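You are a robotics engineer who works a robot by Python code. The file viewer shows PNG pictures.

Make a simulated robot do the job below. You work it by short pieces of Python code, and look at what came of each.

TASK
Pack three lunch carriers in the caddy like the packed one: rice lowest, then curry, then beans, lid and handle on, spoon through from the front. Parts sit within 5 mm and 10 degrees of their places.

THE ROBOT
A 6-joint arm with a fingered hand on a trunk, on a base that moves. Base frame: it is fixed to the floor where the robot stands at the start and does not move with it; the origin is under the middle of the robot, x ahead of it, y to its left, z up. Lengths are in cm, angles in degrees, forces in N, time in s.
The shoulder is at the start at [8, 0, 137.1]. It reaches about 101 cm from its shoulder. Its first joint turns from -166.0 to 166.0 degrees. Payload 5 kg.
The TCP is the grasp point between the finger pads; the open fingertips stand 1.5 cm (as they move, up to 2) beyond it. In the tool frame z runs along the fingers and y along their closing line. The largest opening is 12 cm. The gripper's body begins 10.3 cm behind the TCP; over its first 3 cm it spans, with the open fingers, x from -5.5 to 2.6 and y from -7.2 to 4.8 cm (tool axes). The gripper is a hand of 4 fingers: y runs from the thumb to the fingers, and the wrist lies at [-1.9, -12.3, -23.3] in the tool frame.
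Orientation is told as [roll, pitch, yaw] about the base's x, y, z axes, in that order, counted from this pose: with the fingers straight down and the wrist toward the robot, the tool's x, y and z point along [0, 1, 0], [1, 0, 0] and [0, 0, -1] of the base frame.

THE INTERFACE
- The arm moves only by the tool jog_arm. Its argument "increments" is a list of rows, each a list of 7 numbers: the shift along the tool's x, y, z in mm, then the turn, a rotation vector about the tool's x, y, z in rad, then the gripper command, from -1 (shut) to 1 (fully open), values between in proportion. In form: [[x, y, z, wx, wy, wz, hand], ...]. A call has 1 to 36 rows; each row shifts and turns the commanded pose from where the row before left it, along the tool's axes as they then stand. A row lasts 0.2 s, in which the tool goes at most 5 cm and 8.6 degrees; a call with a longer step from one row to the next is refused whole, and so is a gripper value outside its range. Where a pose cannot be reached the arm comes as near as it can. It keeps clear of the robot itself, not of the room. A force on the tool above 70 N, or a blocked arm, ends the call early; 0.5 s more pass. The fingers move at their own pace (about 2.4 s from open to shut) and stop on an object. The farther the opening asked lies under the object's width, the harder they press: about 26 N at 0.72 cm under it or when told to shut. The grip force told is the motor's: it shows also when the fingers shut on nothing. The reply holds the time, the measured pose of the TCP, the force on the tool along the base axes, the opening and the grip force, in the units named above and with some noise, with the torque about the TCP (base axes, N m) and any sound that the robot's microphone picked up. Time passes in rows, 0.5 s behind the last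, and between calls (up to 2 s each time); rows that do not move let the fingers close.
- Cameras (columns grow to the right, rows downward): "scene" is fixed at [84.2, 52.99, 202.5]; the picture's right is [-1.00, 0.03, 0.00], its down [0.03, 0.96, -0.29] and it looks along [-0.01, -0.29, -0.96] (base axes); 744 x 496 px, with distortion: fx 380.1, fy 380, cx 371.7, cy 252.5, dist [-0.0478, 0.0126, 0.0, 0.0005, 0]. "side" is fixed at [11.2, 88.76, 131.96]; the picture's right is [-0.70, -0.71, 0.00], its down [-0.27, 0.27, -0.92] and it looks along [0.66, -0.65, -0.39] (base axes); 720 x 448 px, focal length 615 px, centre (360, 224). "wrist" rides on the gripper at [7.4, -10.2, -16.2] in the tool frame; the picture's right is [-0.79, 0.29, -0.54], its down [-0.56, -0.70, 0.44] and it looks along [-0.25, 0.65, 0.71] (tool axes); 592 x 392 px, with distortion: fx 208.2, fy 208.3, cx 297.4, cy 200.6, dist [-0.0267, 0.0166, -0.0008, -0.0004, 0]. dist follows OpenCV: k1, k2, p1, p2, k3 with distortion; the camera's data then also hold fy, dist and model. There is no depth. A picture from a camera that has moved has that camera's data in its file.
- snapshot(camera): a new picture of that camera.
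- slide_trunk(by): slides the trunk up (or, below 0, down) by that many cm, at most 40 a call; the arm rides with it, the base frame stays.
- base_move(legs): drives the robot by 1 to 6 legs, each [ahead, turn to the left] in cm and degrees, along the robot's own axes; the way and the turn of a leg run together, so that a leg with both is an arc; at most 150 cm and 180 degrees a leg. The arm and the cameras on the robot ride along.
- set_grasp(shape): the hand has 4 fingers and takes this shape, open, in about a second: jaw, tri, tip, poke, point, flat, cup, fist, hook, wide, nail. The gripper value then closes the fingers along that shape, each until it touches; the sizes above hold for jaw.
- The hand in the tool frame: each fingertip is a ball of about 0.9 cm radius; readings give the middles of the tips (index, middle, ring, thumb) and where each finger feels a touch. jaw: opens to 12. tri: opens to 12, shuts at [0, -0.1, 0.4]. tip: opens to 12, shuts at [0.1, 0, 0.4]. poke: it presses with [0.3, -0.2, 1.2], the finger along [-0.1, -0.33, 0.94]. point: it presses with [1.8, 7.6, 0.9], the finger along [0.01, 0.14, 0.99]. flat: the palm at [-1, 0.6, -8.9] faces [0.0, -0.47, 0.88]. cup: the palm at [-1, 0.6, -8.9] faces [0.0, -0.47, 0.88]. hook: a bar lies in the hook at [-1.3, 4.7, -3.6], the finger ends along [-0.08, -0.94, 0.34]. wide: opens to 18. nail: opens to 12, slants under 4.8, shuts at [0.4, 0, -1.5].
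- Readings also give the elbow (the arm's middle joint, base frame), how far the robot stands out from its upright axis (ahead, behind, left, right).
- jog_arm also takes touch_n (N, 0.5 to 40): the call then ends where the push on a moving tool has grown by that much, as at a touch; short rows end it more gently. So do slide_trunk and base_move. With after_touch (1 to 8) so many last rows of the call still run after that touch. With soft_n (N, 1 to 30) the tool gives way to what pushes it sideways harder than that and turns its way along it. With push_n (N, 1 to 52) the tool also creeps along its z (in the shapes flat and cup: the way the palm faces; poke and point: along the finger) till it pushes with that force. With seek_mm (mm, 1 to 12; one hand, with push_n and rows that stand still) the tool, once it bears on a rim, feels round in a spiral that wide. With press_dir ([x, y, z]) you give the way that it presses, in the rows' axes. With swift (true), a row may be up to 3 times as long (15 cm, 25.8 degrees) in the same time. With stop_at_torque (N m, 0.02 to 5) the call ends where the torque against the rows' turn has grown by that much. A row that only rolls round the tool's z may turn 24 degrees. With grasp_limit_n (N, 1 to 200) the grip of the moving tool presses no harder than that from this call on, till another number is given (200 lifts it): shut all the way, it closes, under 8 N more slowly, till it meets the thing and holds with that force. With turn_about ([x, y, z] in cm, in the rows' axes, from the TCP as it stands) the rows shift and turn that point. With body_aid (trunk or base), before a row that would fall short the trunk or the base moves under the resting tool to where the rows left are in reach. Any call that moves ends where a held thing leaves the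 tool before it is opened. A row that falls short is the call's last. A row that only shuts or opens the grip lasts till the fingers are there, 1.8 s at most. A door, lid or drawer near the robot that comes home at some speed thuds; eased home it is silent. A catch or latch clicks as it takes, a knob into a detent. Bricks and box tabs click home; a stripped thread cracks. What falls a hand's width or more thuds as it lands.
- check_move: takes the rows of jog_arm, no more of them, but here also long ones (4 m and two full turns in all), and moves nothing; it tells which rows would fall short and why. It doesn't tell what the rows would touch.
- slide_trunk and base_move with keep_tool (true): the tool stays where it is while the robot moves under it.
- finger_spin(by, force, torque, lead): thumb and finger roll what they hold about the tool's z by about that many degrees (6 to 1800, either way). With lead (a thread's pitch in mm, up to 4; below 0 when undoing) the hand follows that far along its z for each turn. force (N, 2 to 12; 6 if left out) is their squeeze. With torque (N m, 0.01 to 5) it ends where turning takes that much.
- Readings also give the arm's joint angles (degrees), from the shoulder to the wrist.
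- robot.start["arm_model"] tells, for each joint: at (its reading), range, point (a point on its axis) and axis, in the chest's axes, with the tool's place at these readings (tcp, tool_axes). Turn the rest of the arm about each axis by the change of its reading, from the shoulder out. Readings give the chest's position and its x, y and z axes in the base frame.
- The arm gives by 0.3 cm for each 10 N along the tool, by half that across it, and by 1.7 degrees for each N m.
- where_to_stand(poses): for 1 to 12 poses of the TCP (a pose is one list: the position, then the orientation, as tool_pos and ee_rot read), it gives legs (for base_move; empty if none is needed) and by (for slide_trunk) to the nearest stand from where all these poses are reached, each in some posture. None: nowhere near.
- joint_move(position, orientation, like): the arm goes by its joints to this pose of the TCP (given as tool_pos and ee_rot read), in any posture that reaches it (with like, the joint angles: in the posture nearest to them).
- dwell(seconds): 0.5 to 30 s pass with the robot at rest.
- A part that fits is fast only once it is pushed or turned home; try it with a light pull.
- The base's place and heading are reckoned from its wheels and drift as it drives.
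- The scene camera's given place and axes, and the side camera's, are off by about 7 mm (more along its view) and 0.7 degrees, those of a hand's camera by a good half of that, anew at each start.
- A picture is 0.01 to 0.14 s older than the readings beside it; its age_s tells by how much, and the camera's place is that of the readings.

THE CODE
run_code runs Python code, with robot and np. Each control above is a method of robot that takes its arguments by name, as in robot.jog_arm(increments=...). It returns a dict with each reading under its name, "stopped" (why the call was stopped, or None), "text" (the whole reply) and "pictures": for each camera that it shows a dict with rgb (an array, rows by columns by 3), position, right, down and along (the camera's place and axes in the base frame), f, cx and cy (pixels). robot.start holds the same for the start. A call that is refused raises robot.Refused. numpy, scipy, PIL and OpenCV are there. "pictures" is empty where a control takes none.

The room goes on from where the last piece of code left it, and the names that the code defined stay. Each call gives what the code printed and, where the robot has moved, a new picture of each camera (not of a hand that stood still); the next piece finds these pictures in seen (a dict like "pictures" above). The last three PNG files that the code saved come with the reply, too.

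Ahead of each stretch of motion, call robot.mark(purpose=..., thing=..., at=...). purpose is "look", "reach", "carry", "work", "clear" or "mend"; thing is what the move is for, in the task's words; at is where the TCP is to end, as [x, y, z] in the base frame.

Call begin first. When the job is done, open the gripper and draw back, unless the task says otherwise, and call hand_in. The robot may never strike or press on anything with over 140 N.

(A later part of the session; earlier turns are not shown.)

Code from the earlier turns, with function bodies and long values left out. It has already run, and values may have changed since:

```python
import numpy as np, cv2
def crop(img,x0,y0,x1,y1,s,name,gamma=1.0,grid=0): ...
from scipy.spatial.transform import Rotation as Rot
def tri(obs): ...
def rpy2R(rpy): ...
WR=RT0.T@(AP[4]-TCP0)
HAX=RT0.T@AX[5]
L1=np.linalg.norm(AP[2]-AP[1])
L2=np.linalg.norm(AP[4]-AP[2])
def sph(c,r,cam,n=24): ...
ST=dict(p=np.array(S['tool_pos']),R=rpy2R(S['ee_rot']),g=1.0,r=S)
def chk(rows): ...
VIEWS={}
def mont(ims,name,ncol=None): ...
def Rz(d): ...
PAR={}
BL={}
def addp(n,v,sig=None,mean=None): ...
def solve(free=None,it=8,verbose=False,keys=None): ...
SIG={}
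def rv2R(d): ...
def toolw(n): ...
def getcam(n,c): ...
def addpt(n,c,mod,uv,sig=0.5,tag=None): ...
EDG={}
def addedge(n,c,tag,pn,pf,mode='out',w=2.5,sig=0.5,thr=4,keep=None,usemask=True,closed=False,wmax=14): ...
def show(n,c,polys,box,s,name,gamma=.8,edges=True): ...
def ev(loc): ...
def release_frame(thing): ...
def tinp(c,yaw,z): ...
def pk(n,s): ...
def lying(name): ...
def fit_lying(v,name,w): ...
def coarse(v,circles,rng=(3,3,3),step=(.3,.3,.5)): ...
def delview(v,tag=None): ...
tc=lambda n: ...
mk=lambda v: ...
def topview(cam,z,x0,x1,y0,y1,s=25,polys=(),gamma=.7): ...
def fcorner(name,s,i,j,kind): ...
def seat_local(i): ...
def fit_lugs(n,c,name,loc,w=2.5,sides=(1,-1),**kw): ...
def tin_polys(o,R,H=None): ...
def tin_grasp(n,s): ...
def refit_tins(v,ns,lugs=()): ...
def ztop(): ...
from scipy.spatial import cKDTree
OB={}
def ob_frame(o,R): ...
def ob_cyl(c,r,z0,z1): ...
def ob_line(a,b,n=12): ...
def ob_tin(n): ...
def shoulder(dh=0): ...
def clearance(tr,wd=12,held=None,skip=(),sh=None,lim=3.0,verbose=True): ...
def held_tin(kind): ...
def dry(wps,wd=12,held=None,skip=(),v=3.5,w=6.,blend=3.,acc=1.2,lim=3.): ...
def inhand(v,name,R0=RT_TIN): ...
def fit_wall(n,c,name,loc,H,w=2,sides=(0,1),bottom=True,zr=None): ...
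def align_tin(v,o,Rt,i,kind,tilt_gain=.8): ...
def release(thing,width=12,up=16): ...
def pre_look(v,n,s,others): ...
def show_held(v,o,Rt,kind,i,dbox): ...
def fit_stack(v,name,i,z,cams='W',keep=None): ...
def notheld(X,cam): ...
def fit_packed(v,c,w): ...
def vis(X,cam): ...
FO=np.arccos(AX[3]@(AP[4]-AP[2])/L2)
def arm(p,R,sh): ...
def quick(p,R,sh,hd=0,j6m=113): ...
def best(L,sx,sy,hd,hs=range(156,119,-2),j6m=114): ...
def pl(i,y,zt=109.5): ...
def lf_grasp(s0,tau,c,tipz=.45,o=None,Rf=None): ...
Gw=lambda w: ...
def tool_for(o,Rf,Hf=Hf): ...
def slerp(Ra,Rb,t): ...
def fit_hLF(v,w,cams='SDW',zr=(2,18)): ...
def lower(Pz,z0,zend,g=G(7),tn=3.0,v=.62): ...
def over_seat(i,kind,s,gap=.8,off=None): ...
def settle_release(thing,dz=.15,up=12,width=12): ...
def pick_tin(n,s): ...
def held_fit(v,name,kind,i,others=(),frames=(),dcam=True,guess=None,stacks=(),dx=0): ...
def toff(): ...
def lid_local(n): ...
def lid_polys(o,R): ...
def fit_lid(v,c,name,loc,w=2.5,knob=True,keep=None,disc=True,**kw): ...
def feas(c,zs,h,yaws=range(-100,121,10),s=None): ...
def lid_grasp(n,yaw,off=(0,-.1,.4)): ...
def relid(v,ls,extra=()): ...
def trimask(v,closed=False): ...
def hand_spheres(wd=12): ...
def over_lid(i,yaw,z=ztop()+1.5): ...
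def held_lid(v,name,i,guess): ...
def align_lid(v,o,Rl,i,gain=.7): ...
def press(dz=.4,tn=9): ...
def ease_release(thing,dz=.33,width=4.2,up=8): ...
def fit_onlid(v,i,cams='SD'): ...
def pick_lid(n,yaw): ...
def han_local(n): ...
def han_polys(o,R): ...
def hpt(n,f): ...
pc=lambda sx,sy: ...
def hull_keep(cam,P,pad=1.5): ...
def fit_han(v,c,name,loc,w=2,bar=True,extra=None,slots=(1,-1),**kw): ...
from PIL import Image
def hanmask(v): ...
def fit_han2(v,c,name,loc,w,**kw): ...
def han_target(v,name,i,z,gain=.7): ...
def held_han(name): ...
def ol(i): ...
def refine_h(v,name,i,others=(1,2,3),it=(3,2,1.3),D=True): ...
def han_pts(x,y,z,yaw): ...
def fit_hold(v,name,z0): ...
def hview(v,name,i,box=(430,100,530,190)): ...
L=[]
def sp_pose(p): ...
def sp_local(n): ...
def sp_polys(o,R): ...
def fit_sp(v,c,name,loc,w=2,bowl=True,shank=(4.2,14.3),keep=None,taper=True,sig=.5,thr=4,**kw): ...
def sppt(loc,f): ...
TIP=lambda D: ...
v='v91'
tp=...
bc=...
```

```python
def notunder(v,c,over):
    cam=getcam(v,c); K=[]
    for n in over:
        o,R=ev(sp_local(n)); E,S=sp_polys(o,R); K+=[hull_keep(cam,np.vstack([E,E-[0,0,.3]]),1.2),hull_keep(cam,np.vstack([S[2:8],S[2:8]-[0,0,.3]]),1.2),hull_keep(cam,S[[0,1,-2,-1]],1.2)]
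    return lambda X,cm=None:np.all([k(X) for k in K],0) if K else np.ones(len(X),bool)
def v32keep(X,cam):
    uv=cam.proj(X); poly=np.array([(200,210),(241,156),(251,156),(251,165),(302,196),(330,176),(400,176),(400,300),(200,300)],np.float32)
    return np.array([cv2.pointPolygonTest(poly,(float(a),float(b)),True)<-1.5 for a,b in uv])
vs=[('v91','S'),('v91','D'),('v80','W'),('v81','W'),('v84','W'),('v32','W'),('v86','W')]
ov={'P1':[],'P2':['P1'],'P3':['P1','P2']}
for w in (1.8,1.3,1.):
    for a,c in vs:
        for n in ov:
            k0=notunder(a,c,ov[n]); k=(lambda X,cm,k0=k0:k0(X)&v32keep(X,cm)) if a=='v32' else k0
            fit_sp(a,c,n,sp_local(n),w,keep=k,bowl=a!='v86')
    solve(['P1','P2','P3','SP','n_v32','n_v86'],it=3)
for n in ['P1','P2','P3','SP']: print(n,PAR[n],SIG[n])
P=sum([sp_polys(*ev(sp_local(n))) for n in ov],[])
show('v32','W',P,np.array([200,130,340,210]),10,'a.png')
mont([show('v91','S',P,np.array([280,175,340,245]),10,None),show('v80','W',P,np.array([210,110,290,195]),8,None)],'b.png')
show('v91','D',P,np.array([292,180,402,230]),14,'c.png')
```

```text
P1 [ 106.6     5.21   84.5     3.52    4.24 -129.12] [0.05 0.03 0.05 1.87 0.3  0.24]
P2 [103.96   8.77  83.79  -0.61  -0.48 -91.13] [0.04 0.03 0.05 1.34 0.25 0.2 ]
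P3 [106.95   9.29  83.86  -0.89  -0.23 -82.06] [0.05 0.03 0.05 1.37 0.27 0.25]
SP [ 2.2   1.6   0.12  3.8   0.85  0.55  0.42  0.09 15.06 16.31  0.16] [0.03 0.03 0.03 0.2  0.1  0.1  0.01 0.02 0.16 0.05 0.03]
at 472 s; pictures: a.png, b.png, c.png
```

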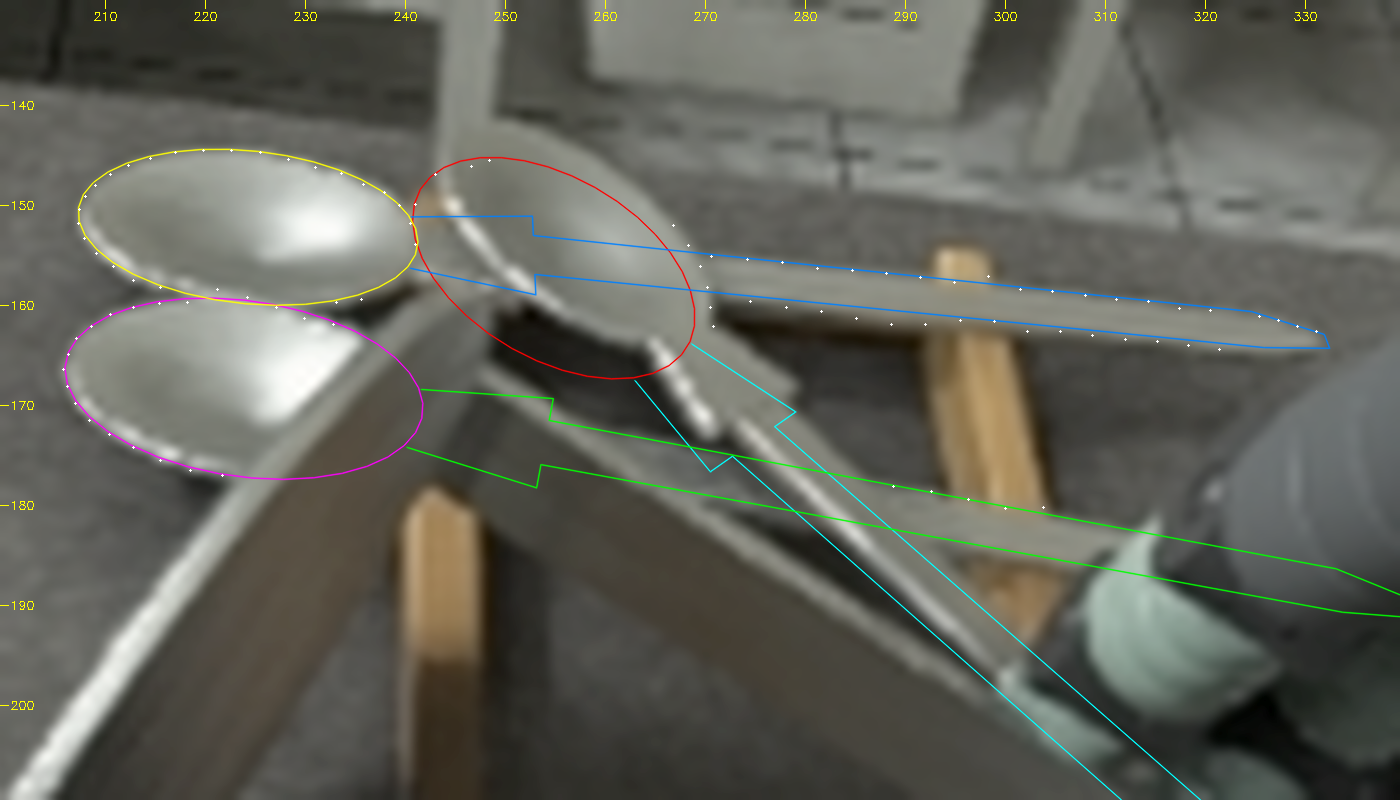

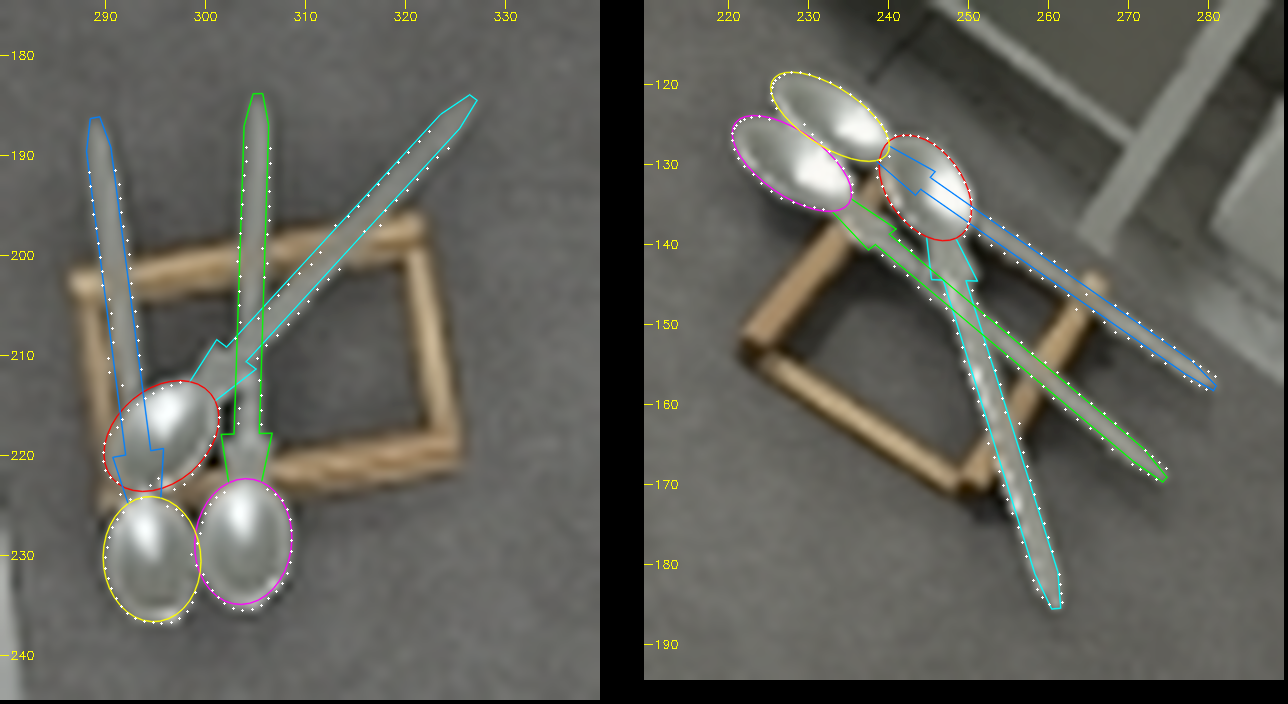

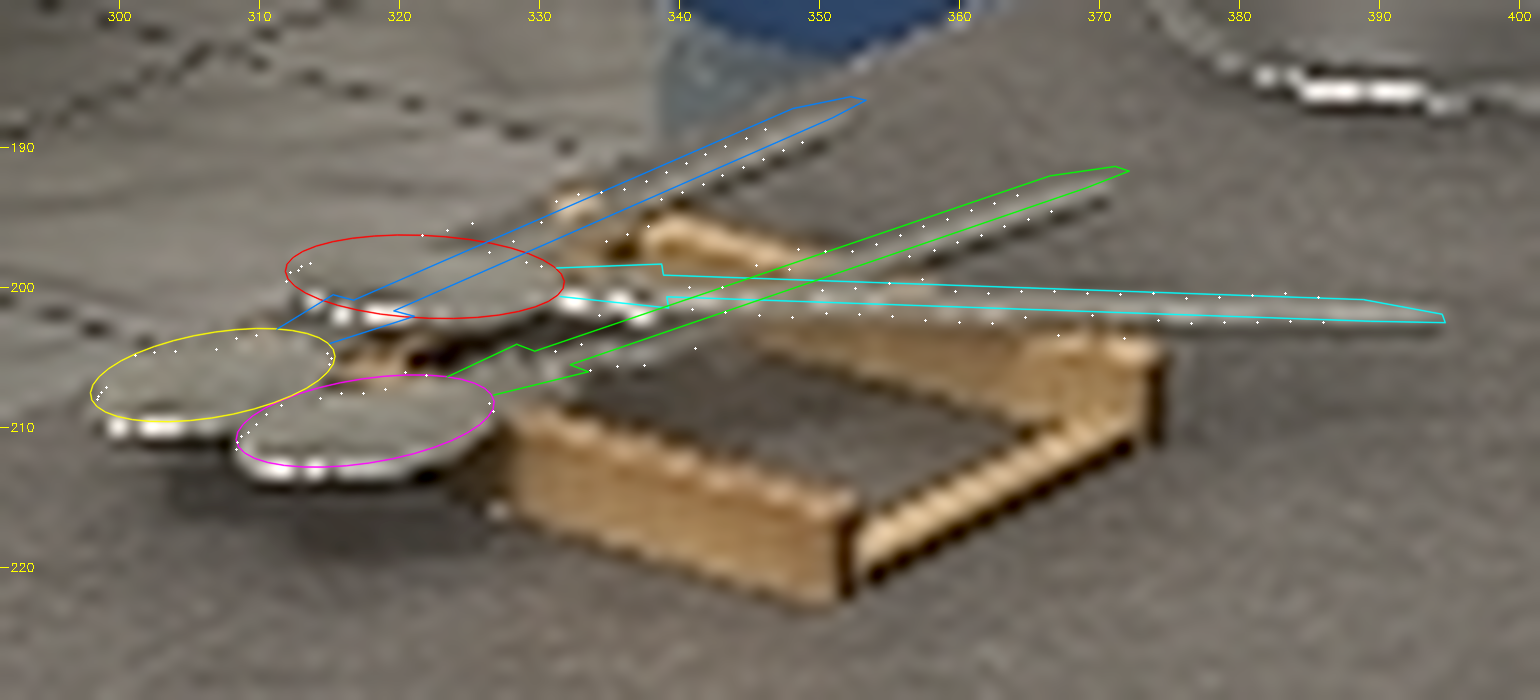

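```python
for k in [k for k in BL if k[0]=='edge' and k[1]=='v32' and str(k[3]).startswith('P1')]: BL.pop(k); EDG.pop(k,None)
solve(['P1','P2','P3','SP'],it=3)
for n in ['P1','P2','P3','SP']: print(n,PAR[n],SIG[n])
sh,hd=shoulder(); print(sh,hd)
def ins_pose(i,s,z=101.75):   # s: TCP's distance before the frame's centre
    g=PAR[f'G{i}']; u=np.array([np.cos(np.radians(g[2])),np.sin(np.radians(g[2]))]); return np.r_[g[:2]-s*u,z],rpy2R([0,0,g[2]+90])
for back in (0,4,8,12,16):
    s0=sh[:2]-back*np.array([np.cos(np.radians(hd)),np.sin(np.radians(hd))])
    for i in (3,2,1):
        out=[]
        for s in (23.5,19,14,9.3):
            p,R=ins_pose(i,s); e,w,ax,j6,d,al,ea=arm(p,R,np.r_[s0,155.8]); out.append(f'j6 {j6:.0f} d {d:.0f} al {al:.0f} {"ok" if quick(p,R,np.r_[s0,155.8],hd) else "NO"}')
        print(back,i,out)
print(robot.start['arm_model']['range'])
```

```text
P1 [ 106.6     5.25   84.51    3.21    4.28 -129.03] [0.05 0.03 0.05 1.89 0.31 0.25]
P2 [103.96   8.77  83.79  -0.23  -0.47 -91.14] [0.04 0.03 0.05 1.4  0.24 0.18]
P3 [106.95   9.29  83.86  -0.51  -0.24 -82.07] [0.04 0.03 0.05 1.41 0.25 0.24]
SP [ 2.19  1.59  0.11  3.8   0.85  0.55  0.42  0.09 15.07 16.32  0.16] [0.03 0.03 0.03 0.2  0.1  0.1  0.01 0.02 0.16 0.04 0.03]
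[ 34.94 -22.99 152.09] 72.76954398475183
0 3 ['j6 82 d 40 al -10 NO', 'j6 85 d 42 al -5 ok', 'j6 88 d 45 al -0 ok', 'j6 90 d 47 al 5 ok']
0 2 ['j6 87 d 35 al -24 NO', 'j6 93 d 37 al -17 NO', 'j6 97 d 40 al -10 NO', 'j6 99 d 43 al -4 ok']
0 1 ['j6 116 d 35 al -25 NO', 'j6 116 d 37 al -18 NO', 'j6 116 d 40 al -11 NO', 'j6 115 d 43 al -4 NO']
4 3 ['j6 82 d 43 al -4 ok', 'j6 84 d 45 al -0 ok', 'j6 86 d 47 al 5 ok', 'j6 88 d 50 al 9 ok']
4 2 ['j6 86 d 37 al -19 NO', 'j6 91 d 39 al -13 NO', 'j6 94 d 42 al -6 ok', 'j6 97 d 45 al 0 ok']
4 1 ['j6 108 d 35 al -24 ok', 'j6 110 d 37 al -17 ok', 'j6 111 d 40 al -9 ok', 'j6 111 d 44 al -2 ok']
8 3 ['j6 82 d 46 al 2 ok', 'j6 83 d 48 al 5 ok', 'j6 85 d 50 al 10 ok', 'j6 85 d 53 al 14 ok']
8 2 ['j6 86 d 39 al -13 NO', 'j6 89 d 41 al -8 NO', 'j6 92 d 44 al -2 ok', 'j6 94 d 47 al 4 ok']
8 1 ['j6 102 d 36 al -22 NO', 'j6 104 d 38 al -15 NO', 'j6 106 d 41 al -7 ok', 'j6 107 d 45 al -0 ok']
12 3 ['j6 81 d 49 al 7 ok', 'j6 82 d 51 al 10 ok', 'j6 83 d 53 al 15 ok', 'j6 83 d 56 al 19 ok']
12 2 ['j6 85 d 41 al -8 NO', 'j6 88 d 43 al -3 ok', 'j6 90 d 46 al 3 ok', 'j6 92 d 49 al 8 ok']
12 1 ['j6 97 d 37 al -18 NO', 'j6 100 d 40 al -11 NO', 'j6 103 d 43 al -4 ok', 'j6 103 d 46 al 2 ok']
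16 3 ['j6 79 d 52 al 12 ok', 'j6 80 d 54 al 16 ok', 'j6 80 d 56 al 20 ok', 'j6 80 d 59 al 24 ok']
16 2 ['j6 85 d 44 al -2 ok', 'j6 87 d 46 al 2 ok', 'j6 88 d 49 al 7 ok', 'j6 89 d 52 al 12 ok']
16 1 ['j6 94 d 38 al -14 NO', 'j6 97 d 41 al -8 ok', 'j6 99 d 44 al -1 ok', 'j6 100 d 48 al 5 ok']
[[-164.0, 164.0], [-66.0, 124.0], [0.0, 0.0], [2.0, 147.0], [-164.0, 164.0], [-115.0, 115.0], [-172.0, 172.0]]
at 472 s; pictures: none, as the robot has not moved
```

```python
U=np.array([np.cos(np.radians(hd)),np.sin(np.radians(hd))])
picks={'sh1':([98.3,-5,84],-39),'b1':([97.9,8.2,84.3],4),'b2':([101,8.8,84.3],0),'b3':([106.95,9.3,84.3],8)}
OBk={k:OB[k] for k in OB}
for back in (-20,-15,-10,-5,0,4,8):
    s0=sh[:2]-back*U; out=[]
    for n,(p,y) in picks.items():
        p=np.array(p,float); R=rpy2R([0,0,y]); res=None
        for h in np.arange(156,115,-1.):
            if arm(p,R,np.r_[s0,h-.2])[4]<72.3:
                c=clearance([(p,R)],5,skip=('spoons',),sh=np.r_[s0,h-.2],lim=12,verbose=False); m=min([v[0] for k,v in c.items() if k[0] in('elbow','fore','wrist')]+[12]); res=f'{n}: h{h:.0f} cl {m}'; break
        out.append(res)
    print(back,out)
# the robot's own verdict on the start poses at the present stand (TCP 3.9 lower stands for a trunk 3.9 higher)
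def longrow(p,R,p0=None,R0=None):
    p0=ST['p'] if p0 is None else p0; R0=ST['R'] if R0 is None else R0
    return [float(x) for x in np.r_[R0.T@(p-p0)*10,Rot.from_matrix(R0.T@R).as_rotvec(),ST['g']]]
for back in (0,2,4,8,12,16,20):
  for i in (3,2,1):
    L=[(np.array([62,10,105.]),rpy2R([0,0,50]))]+[ins_pose(i,s,101.75-3.9) for s in (9.3,14,19,21,22.8)]
    L=[L[0]]+[(p+np.r_[back*U,0],R) for p,R in L[1:]]
    rows=[];pp,RR=ST['p'],ST['R']
    for p,R in L: rows.append(longrow(p,R,pp,RR)); pp,RR=p,R
    print(back,i,chk(rows)[:150])
```

```text
-20 ['sh1: h156 cl 0.6', 'b1: h156 cl 0.7', 'b2: h156 cl 2.2', 'b3: h154 cl 4.7']
-15 ['sh1: h156 cl 1.0', 'b1: h156 cl 0.9', 'b2: h156 cl 2.6', 'b3: h151 cl 3.7']
-10 ['sh1: h156 cl 1.8', 'b1: h156 cl 1.5', 'b2: h155 cl 3.0', 'b3: h147 cl 2.4']
-5 ['sh1: h154 cl 2.0', 'b1: h155 cl 1.9', 'b2: h150 cl 1.7', 'b3: h142 cl 1.1']
0 ['sh1: h150 cl 1.6', 'b1: h150 cl 0.9', 'b2: h145 cl 0.6', 'b3: h135 cl -1.6']
4 ['sh1: h146 cl 1.2', 'b1: h146 cl 0.2', 'b2: h140 cl -0.5', 'b3: h128 cl -4.7']
8 ['sh1: h142 cl 1.2', 'b1: h140 cl -1.0', 'b2: h133 cl -1.9', None]
0 3 every row is in reach
0 2 would fall short: row 4, 5, 6 (row 4: the arm would meet the robot's body; short by 2.5 cm and 0.0 degrees; no clear posture reaches the last pose fro
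0 1 every row is in reach
2 3 every row is in reach
2 2 would fall short: row 4, 5, 6 (row 4: the arm would meet the robot's body; short by 1.7 cm and 0.0 degrees; no clear posture reaches the last pose fro
2 1 every row is in reach
4 3 every row is in reach
4 2 would fall short: row 4, 5, 6 (row 4: the arm would meet the robot's body; short by 0.5 cm and 0.0 degrees; the last pose is in reach with the trunk m
4 1 every row is in reach
8 3 every row is in reach
8 2 would fall short: row 6 (row 6: the arm would meet the robot's body; short by 1.1 cm and 0.0 degrees; the last pose is in reach with the trunk moved b
8 1 every row is in reach
12 3 every row is in reach
12 2 every row is in reach
12 1 would fall short: row 6 (row 6: the arm would meet the robot's body; short by 0.9 cm and 0.0 degrees; the last pose is in reach with the trunk moved b
16 3 every row is in reach
16 2 every row is in reach
16 1 every row is in reach
20 3 every row is in reach
20 2 every row is in reach
20 1 every row is in reach
at 472 s; pictures: scene, wrist, side
```

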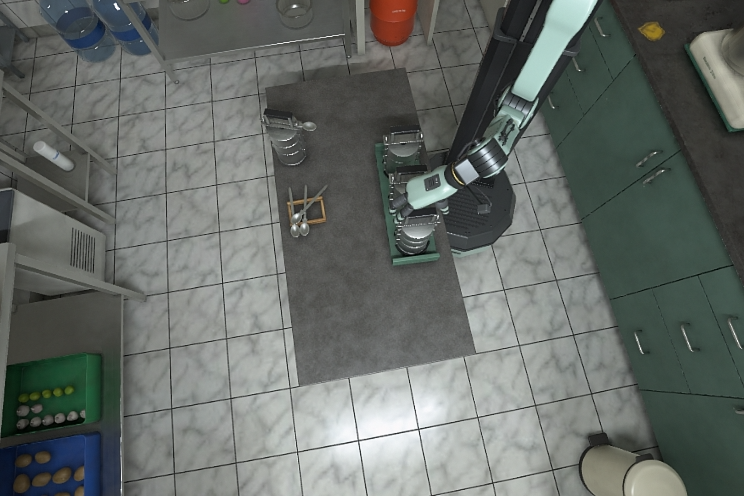

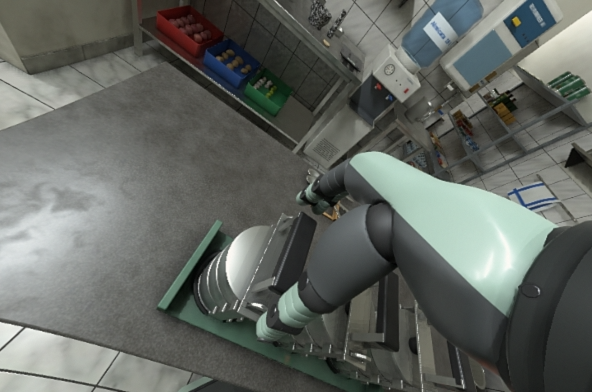

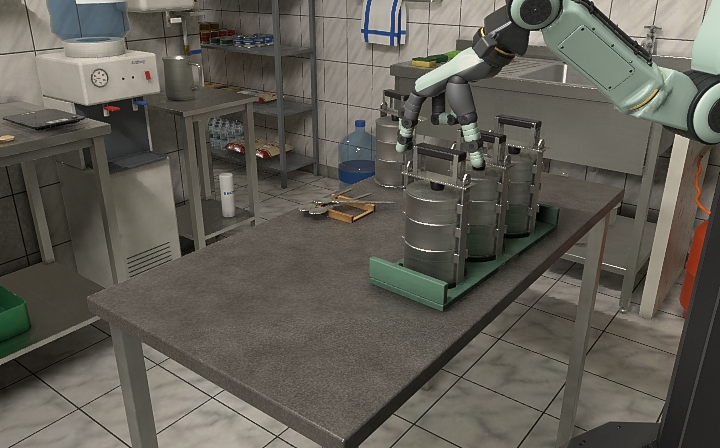

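```python
print(L1,L2,FO,WR,HAX)
def armpolys(v):
    p,R=toolw(v); e,w,ax,j6,d,al,ea=arm(p,R,sh); return e,w,ax,ea
v='v87'; e,w,ax,ea=armpolys(v); print(e,w,VIEWS[v]['r']['elbow'])
f=(w-e)/np.linalg.norm(w-e); up=np.cross(ea,f); up*=np.sign(up[2])
for c,box,s,nm in (('D',[440,0,700,140],7,'a.png'),('S',[290,0,520,120],7,'b.png')):
    cam=getcam(v,c)
    P=[np.array([sh,e,w])]+[sph(e+(w-e)*k,5,cam) for k in np.linspace(.1,.85,4)]+[sph(w,4.3,cam),sph(e,6.3,cam)]
    show(v,c,P,np.array(box),s,nm,edges=False)
for n,(p,y) in picks.items():
    print(n,clearance([(np.array(p,float),rpy2R([0,0,y]))],5,skip=('spoons',),sh=np.r_[sh[:2],{'sh1':150,'b1':150,'b2':145,'b3':135}[n]-.2],lim=4,verbose=False))
```

```text
40.8985097528015 34.21104792314904 0.11330157101520397 [ -1.94 -12.29 -23.3 ] [0.  0.6 0.8]
[ 59.28 -28.79 119.74] [ 91.17 -36.39 109.94] [58.44, -29.52, 119.83]
sh1 {('fore', 'G2'): (4.0, 0), ('fore', 'h2'): (1.6, 0), ('tip', 'table'): (0.6, 0), ('fing', 'table'): (2.4, 0), ('thumb', 'table'): (2.9, 0)}
b1 {('fore', 'G2'): (3.3, 0), ('fore', 'h2'): (0.9, 0), ('tip', 'table'): (0.9, 0), ('fing', 'table'): (2.7, 0), ('thumb', 'table'): (3.1, 0)}
b2 {('fore', 'G2'): (3.2, 0), ('fore', 'h2'): (0.6, 0), ('tip', 'table'): (0.9, 0), ('fing', 'table'): (2.7, 0), ('thumb', 'table'): (3.1, 0)}
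b3 {('elbow', 'G1'): (1.3, 0), ('fore', 'G2'): (2.2, 0), ('elbow', 'G2'): (3.2, 0), ('fore', 'h1'): (1.5, 0), ('elbow', 'h1'): (-1.6, 0), ('fore', 'h2'): (-0.3, 0), ('elbow', 'h2'): (0.8, 0), ('tip', 'table'): (0.9, 0), ('fing', 'table'): (2.7, 0), ('thumb', 'table'): (3.1, 0)}
at 472 s; pictures: a.png, b.png
```

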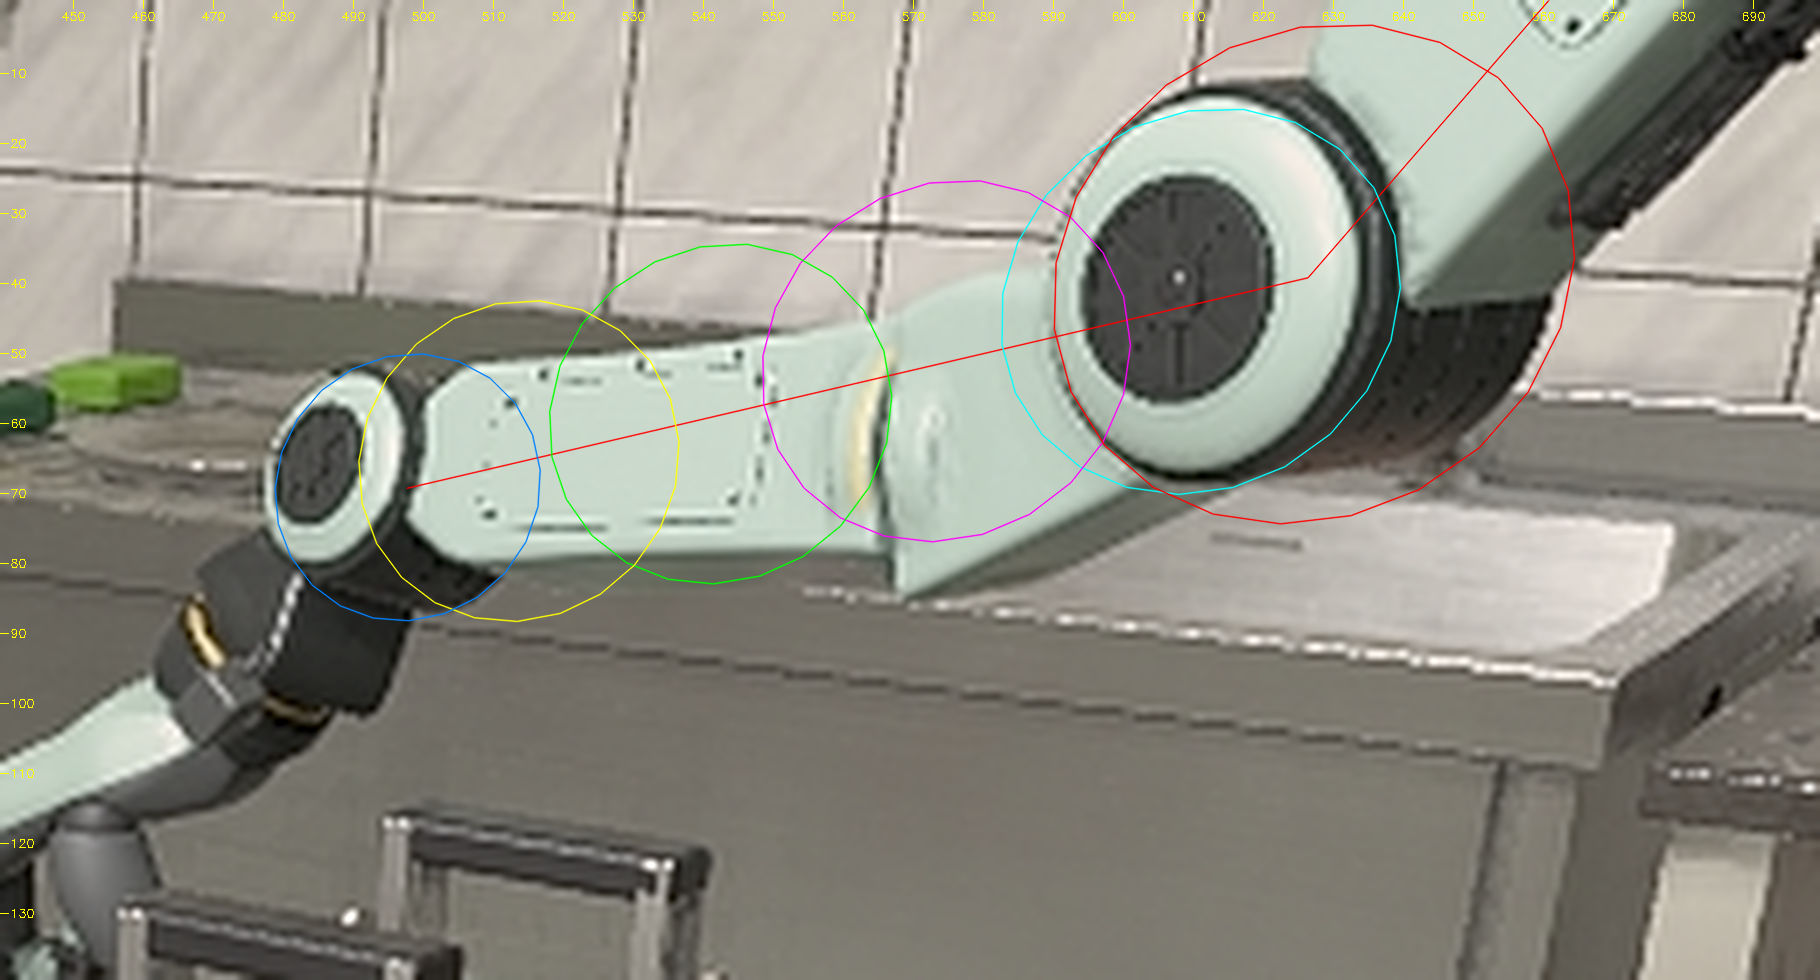

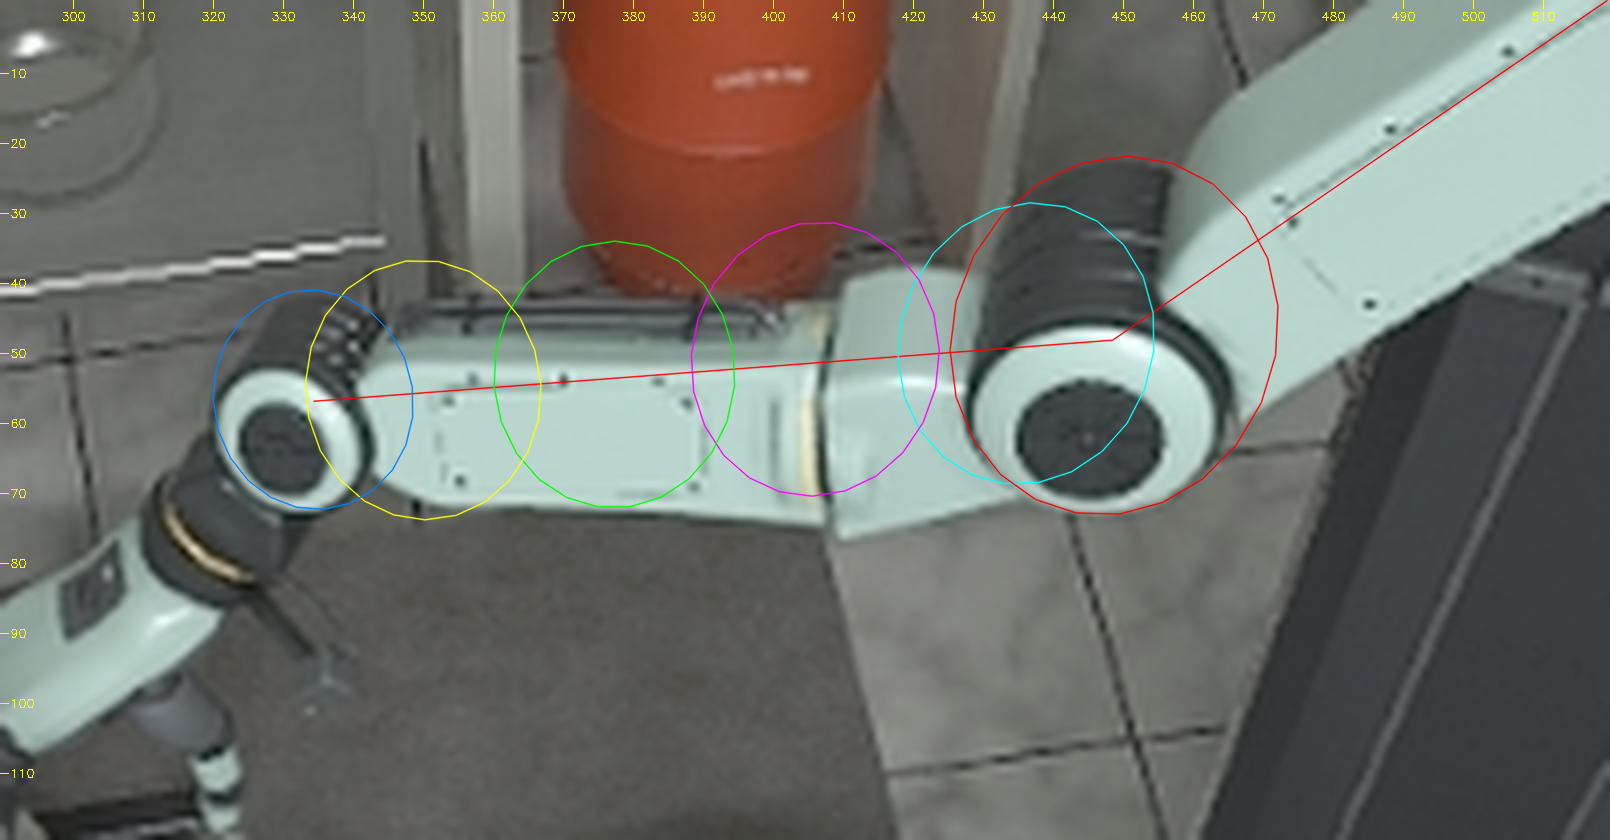

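```python
def armpts(p,R,s):
    e,w,ax,j6,d,al,ea=arm(p,R,s); f0=(w-e)/np.linalg.norm(w-e); up0=np.cross(ea,f0); up0*=np.sign(up0[2])
    f=np.cos(FO)*f0+np.sin(FO)*up0; up=np.cross(ea,f); up*=np.sign(up[2]); b=np.cross(f,ax); Pn=[]
    sq=[(a,c) for a in(-1,-.5,0,.5,1) for c in(-1,-.5,0,.5,1) if max(abs(a),abs(c))==1]; sq=[(a*(.93 if abs(a)==abs(c) else 1),c*(.93 if abs(a)==abs(c) else 1)) for a,c in sq]
    for t in np.arange(3,20.8,1.): hw=3.0+.4*t/20; Pn+=[w-f*t+ax*a*(hw+.2)+b*c*hw for a,c in sq]
    for t in np.arange(20.5,31,1.): k=(t-20.5)/13.5; Pn+=[w-f*t+up*(2.6*k+c*3.95)+ea*a*4.1 for a,c in sq]
    T=np.radians(np.arange(0,360,15))
    for k in np.linspace(-4.4,4.4,7): Pn+=[w+ax*k+3.3*(np.cos(t)*f+np.sin(t)*b) for t in T]
    for k in np.linspace(-6.8,6.8,9): Pn+=[e+ea*k+5.2*(np.cos(t)*f+np.sin(t)*up) for t in T]
    return np.array(Pn),d,j6
TH=cKDTree(np.vstack([OB[k] for k in('h1','h2','h3','G1','G2','G3')]))
def tiltR(yaw,th,pitch=0): return Rz(yaw)@rv2R([0,th,0])@rv2R([pitch,0,0])@rpy2R([0,0,0])
print(tiltR(0,7)@WR)
for th in (0,5,8):
  for back in (-15,-10,-5,0,4):
    s0=sh[:2]-back*U; out=[]
    for n,(p,y) in picks.items():
        p=np.array(p,float); R=tiltR(y,th); res=None
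        for h in np.arange(156,115,-.5):
            if arm(p,R,np.r_[s0,h-.2])[4]<73.:
                A,d,j6=armpts(p,R,np.r_[s0,h-.2]); res=f'{n}: h{h:.0f} cl {TH.query(A)[0].min():.1f}'; break
        out.append(res)
    print(th,back,out)
v='v87'; A,d,j6=armpts(*toolw(v),sh); cam=getcam(v,'D'); im=crop(cam.img,440,0,700,140,7,None,.8,10)
for q in (cam.proj(A)-[440,0]+.5)*7: cv2.circle(im,(int(q[0]),int(q[1])),1,(255,0,0),-1)
Image.fromarray(im).save('a.png')
```

```text
[-9.36 -1.94 24.62]
0 -15 ['sh1: h156 cl 0.7', 'b1: h156 cl 1.3', 'b2: h156 cl 2.8', 'b3: h152 cl 3.9']
0 -10 ['sh1: h156 cl 1.2', 'b1: h156 cl 1.5', 'b2: h156 cl 3.4', 'b3: h149 cl 2.8']
0 -5 ['sh1: h156 cl 2.5', 'b1: h156 cl 2.1', 'b2: h152 cl 2.1', 'b3: h144 cl 1.3']
0 0 ['sh1: h152 cl 2.3', 'b1: h152 cl 1.1', 'b2: h147 cl 1.0', 'b3: h138 cl 0.5']
0 4 ['sh1: h148 cl 2.5', 'b1: h148 cl 0.6', 'b2: h142 cl 0.4', 'b3: h130 cl 0.2']
5 -15 ['sh1: h156 cl 1.5', 'b1: h156 cl 2.5', 'b2: h156 cl 4.1', 'b3: h151 cl 4.8']
5 -10 ['sh1: h156 cl 2.6', 'b1: h156 cl 3.0', 'b2: h154 cl 4.2', 'b3: h146 cl 3.1']
5 -5 ['sh1: h156 cl 4.0', 'b1: h154 cl 3.2', 'b2: h150 cl 3.0', 'b3: h141 cl 1.4']
5 0 ['sh1: h152 cl 4.0', 'b1: h150 cl 2.2', 'b2: h145 cl 1.6', 'b3: h134 cl 0.6']
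5 4 ['sh1: h148 cl 2.9', 'b1: h146 cl 1.3', 'b2: h139 cl 0.4', 'b3: h124 cl 0.2']
8 -15 ['sh1: h156 cl 2.3', 'b1: h156 cl 3.3', 'b2: h156 cl 5.1', 'b3: h150 cl 5.0']
8 -10 ['sh1: h156 cl 3.5', 'b1: h156 cl 4.0', 'b2: h154 cl 4.6', 'b3: h145 cl 3.4']
8 -5 ['sh1: h155 cl 4.7', 'b1: h154 cl 3.7', 'b2: h149 cl 3.2', 'b3: h139 cl 1.4']
8 0 ['sh1: h151 cl 4.4', 'b1: h148 cl 2.6', 'b2: h144 cl 1.7', 'b3: h130 cl 0.3']
8 4 ['sh1: h147 cl 2.9', 'b1: h144 cl 1.6', 'b2: h137 cl 0.3', 'b3: h118 cl 0.3']
at 472 s; pictures: a.png
```

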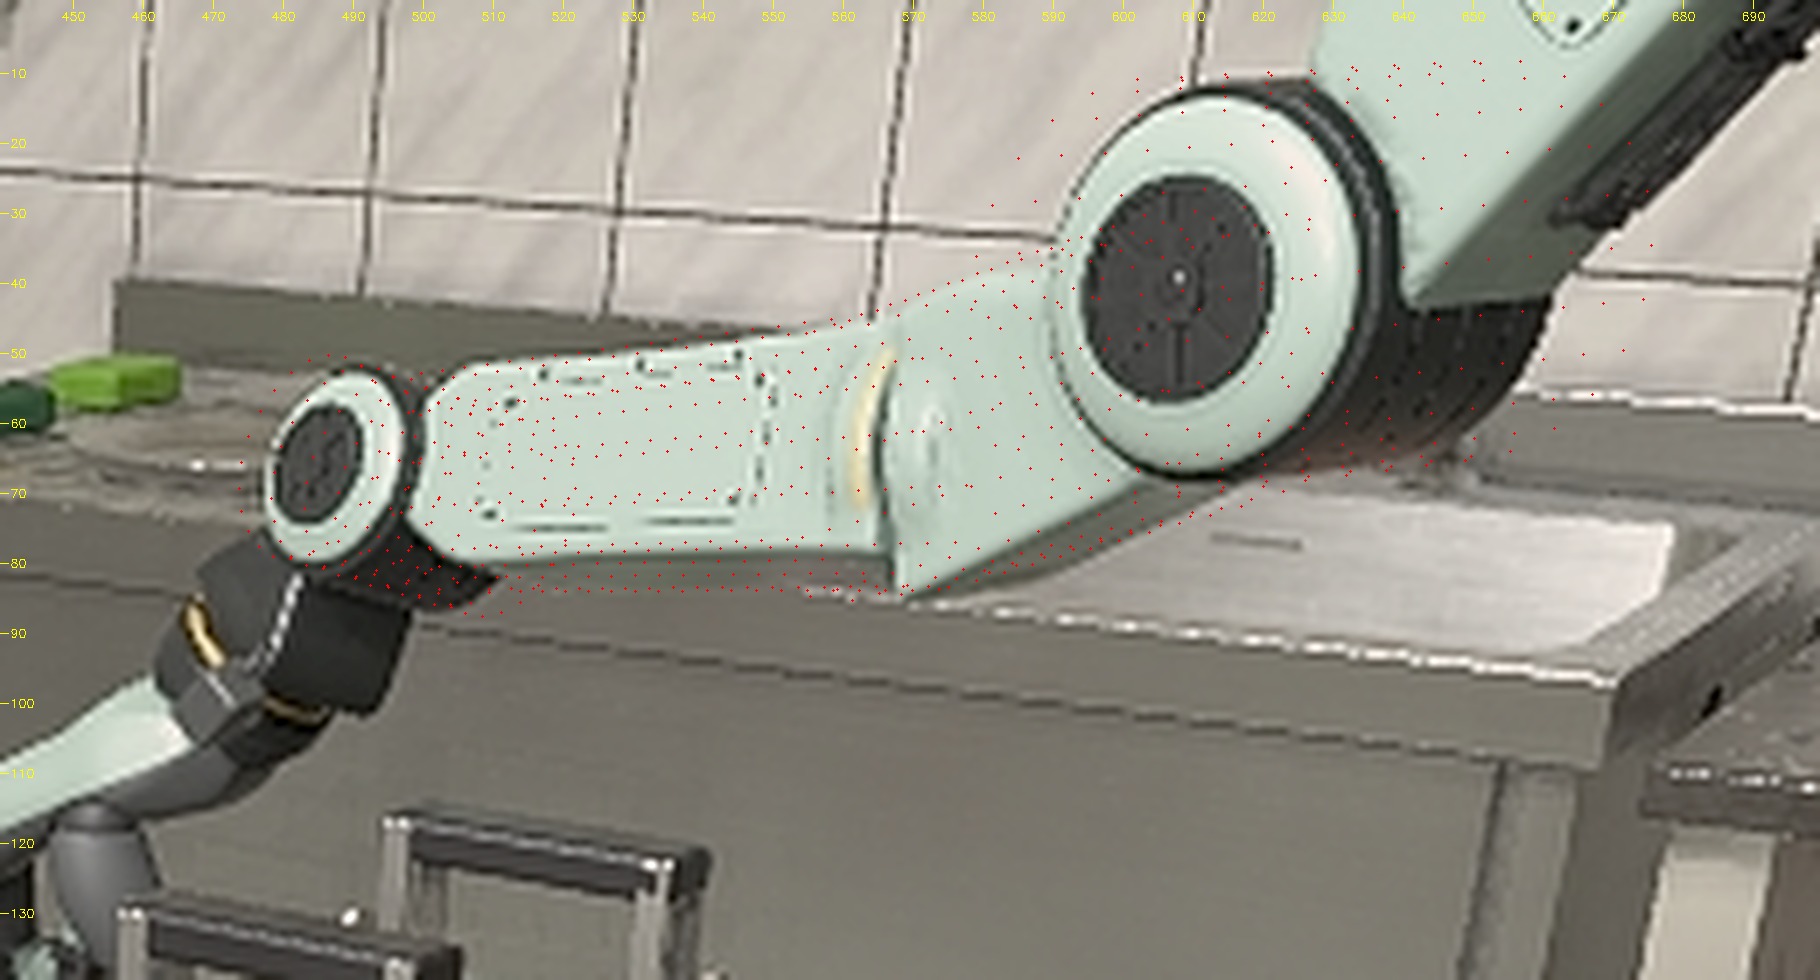

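```python
cS=getcam('v91','S'); cW=getcam('v32','W'); cD=getcam('v91','D')
print('near rail end, top corners',tri([(cW,np.array([240.3,195.5])),(cS,np.array([325.8,220.5]))]),tri([(cW,np.array([247.5,195.5])),(cS,np.array([325.5,218.]))]))
print([cS.onz(np.array(u),83.65).round(2) for u in [(286.5,201.3),(322,195.5),(322.3,198.3),(289.5,222.8),(325.5,218),(325.8,220.7)]])
print([cW.onz(np.array(u),83.65).round(2) for u in [(240.3,195.5),(247.5,195.5),(240.3,180),(247.3,181),(293,154.5),(298,154.5),(297,186),(304,181)]])
c86=getcam('v86','W'); print([c86.onz(np.array(u),83.65).round(2) for u in [(82,51.8),(89,57),(0,67.5),(0,76.5)]])
for i in (3,1):
  for smax in (23,24,25,26,27):
    L=[(np.array([62,10,105.]),rpy2R([0,0,50]))]+[(ins_pose(i,s,101.75-3.9)[0],tiltR(PAR[f'G{i}'][2]+90,4)) for s in (9.3,14,19,smax)]
    rows=[];pp,RR=ST['p'],ST['R']
    for p,R in L: rows.append(longrow(p,R,pp,RR)); pp,RR=p,R
    print(i,smax,chk(rows)[:110])
```

```text
near rail end, top corners (array([97.25,  6.06, 87.11]), [array([-1.2,  0.8]), array([-2.7, -4. ])]) (array([97.2 ,  5.37, 87.36]), [array([-1.2,  0.7]), array([-2.4, -3.8])])
[array([109.98,  -1.42,  83.65]), array([97.96, -3.07, 83.65]), array([97.87, -2.02, 83.65]), array([108.79,   6.42,  83.65]), array([96.83,  5.19, 83.65]), array([96.73,  6.16, 83.65])]
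[array([100.12,   6.17,  83.65]), array([100.29,   5.33,  83.65]), array([102.62,   6.53,  83.65]), array([102.65,   5.66,  83.65]), array([109.8 ,  -0.45,  83.65]), array([110.06,  -1.27,  83.65]), array([103.27,  -0.98,  83.65]), array([104.47,  -2.03,  83.65])]
[array([109.81,  -0.73,  83.65]), array([109.87,  -1.49,  83.65]), array([102.59,  -1.8 ,  83.65]), array([101.91,  -2.67,  83.65])]
3 23 every row is in reach
3 24 every row is in reach
3 25 every row is in reach
3 26 every row is in reach
3 27 every row is in reach
1 23 every row is in reach
1 24 every row is in reach
1 25 every row is in reach
1 26 every row is in reach
1 27 every row is in reach
at 472 s; pictures: scene, wrist, side
```

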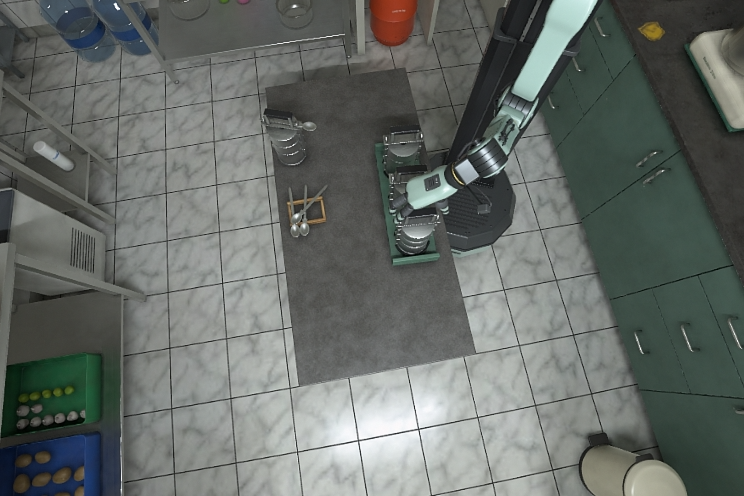

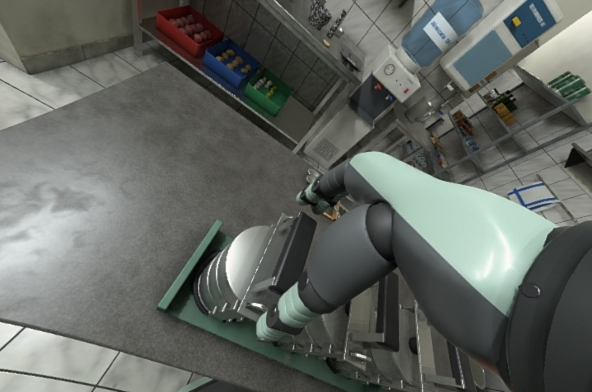

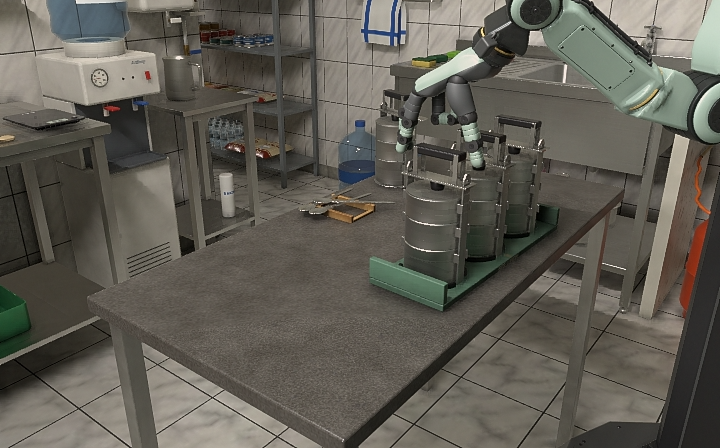

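```python
OB['rack']=np.array([[x,5.6+.11*(x-96.8)+d,z] for x in np.linspace(96.8,108.8,40) for d in(-.43,0,.43) for z in(83.65,83.2,82.7)]+[[x,-2.6+.125*(x-97.9)+d,z] for x in np.linspace(97.9,109.9,40) for d in(-.43,0,.43) for z in(83.65,83.2,82.7)])
def sp_pts(o,R):
    D=PAR['SP']; t=np.radians(np.arange(0,360,10))
    L=np.vstack([np.stack([k*D[0]*np.cos(t),k*D[1]*np.sin(t),0*t+D[2]-.7*(1-k*k)],1) for k in(1,.7,.3)]+[[[x,j*w,0] for x,w in [(x,.42) for x in np.arange(4,15.2,.4)]+[(2.5,.6),(3,.7),(3.7,.85),(15.7,.3),(16.3,.12)] for j in(1,-1)]])
    return o+L@R.T
OB.pop('spoons',None)
for n in('P1','P2','P3'): OB[n]=sp_pts(*ev(sp_local(n)))
picks={'sh1':([98.3,-5,84],-39),'put':([99.3,-4.9,84.25],4),'b1':([98.2,8.6,84.3],4),'push':([103.2,2.3,84.3],0),'b2':([101,8.8,84.3],0),'b3':([106.95,9.3,84.3],8)}
for n,(p,y) in picks.items():
    for h in (152.1,151,150,149,148,147,146,145,144,140,138,136):
        p=np.array(p,float); R=tiltR(y,4); A,d,j6=armpts(p,R,np.r_[sh[:2],h-.2])
        if d<74.9 and (d>72 or h>152):
            rows=[longrow(np.array([90,0,105.]),R)]; rows.append(longrow(p+[0,0,152.1-h],R,np.array([90,0,105.]),R))
            print(n,h,f'd {d:.1f} cl {TH.query(A)[0].min():.1f}',chk(rows)[:100])
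```

```text
sh1 152.1 d 73.2 cl 4.0 every row is in reach
sh1 151 d 72.5 cl 3.5 every row is in reach
put 152.1 d 71.0 cl 2.2 every row is in reach
b1 152.1 d 74.3 cl 3.5 every row is in reach
b1 151 d 73.6 cl 2.8 every row is in reach
b1 150 d 73.0 cl 2.1 every row is in reach
b1 149 d 72.5 cl 1.6 every row is in reach
push 150 d 74.7 cl 5.9 every row is in reach
push 149 d 74.1 cl 5.0 every row is in reach
push 148 d 73.6 cl 4.2 every row is in reach
push 147 d 73.1 cl 3.3 every row is in reach
push 146 d 72.6 cl 2.4 every row is in reach
push 145 d 72.0 cl 1.7 every row is in reach
b2 149 d 74.8 cl 4.5 every row is in reach
b2 148 d 74.3 cl 3.4 every row is in reach
b2 147 d 73.7 cl 2.6 every row is in reach
b2 146 d 73.2 cl 1.9 every row is in reach
b2 145 d 72.7 cl 1.3 every row is in reach
b2 144 d 72.2 cl 0.6 every row is in reach
b3 138 d 74.2 cl 2.3 every row is in reach
b3 136 d 73.5 cl 0.7 every row is in reach
at 472 s; pictures: scene, wrist, side
```

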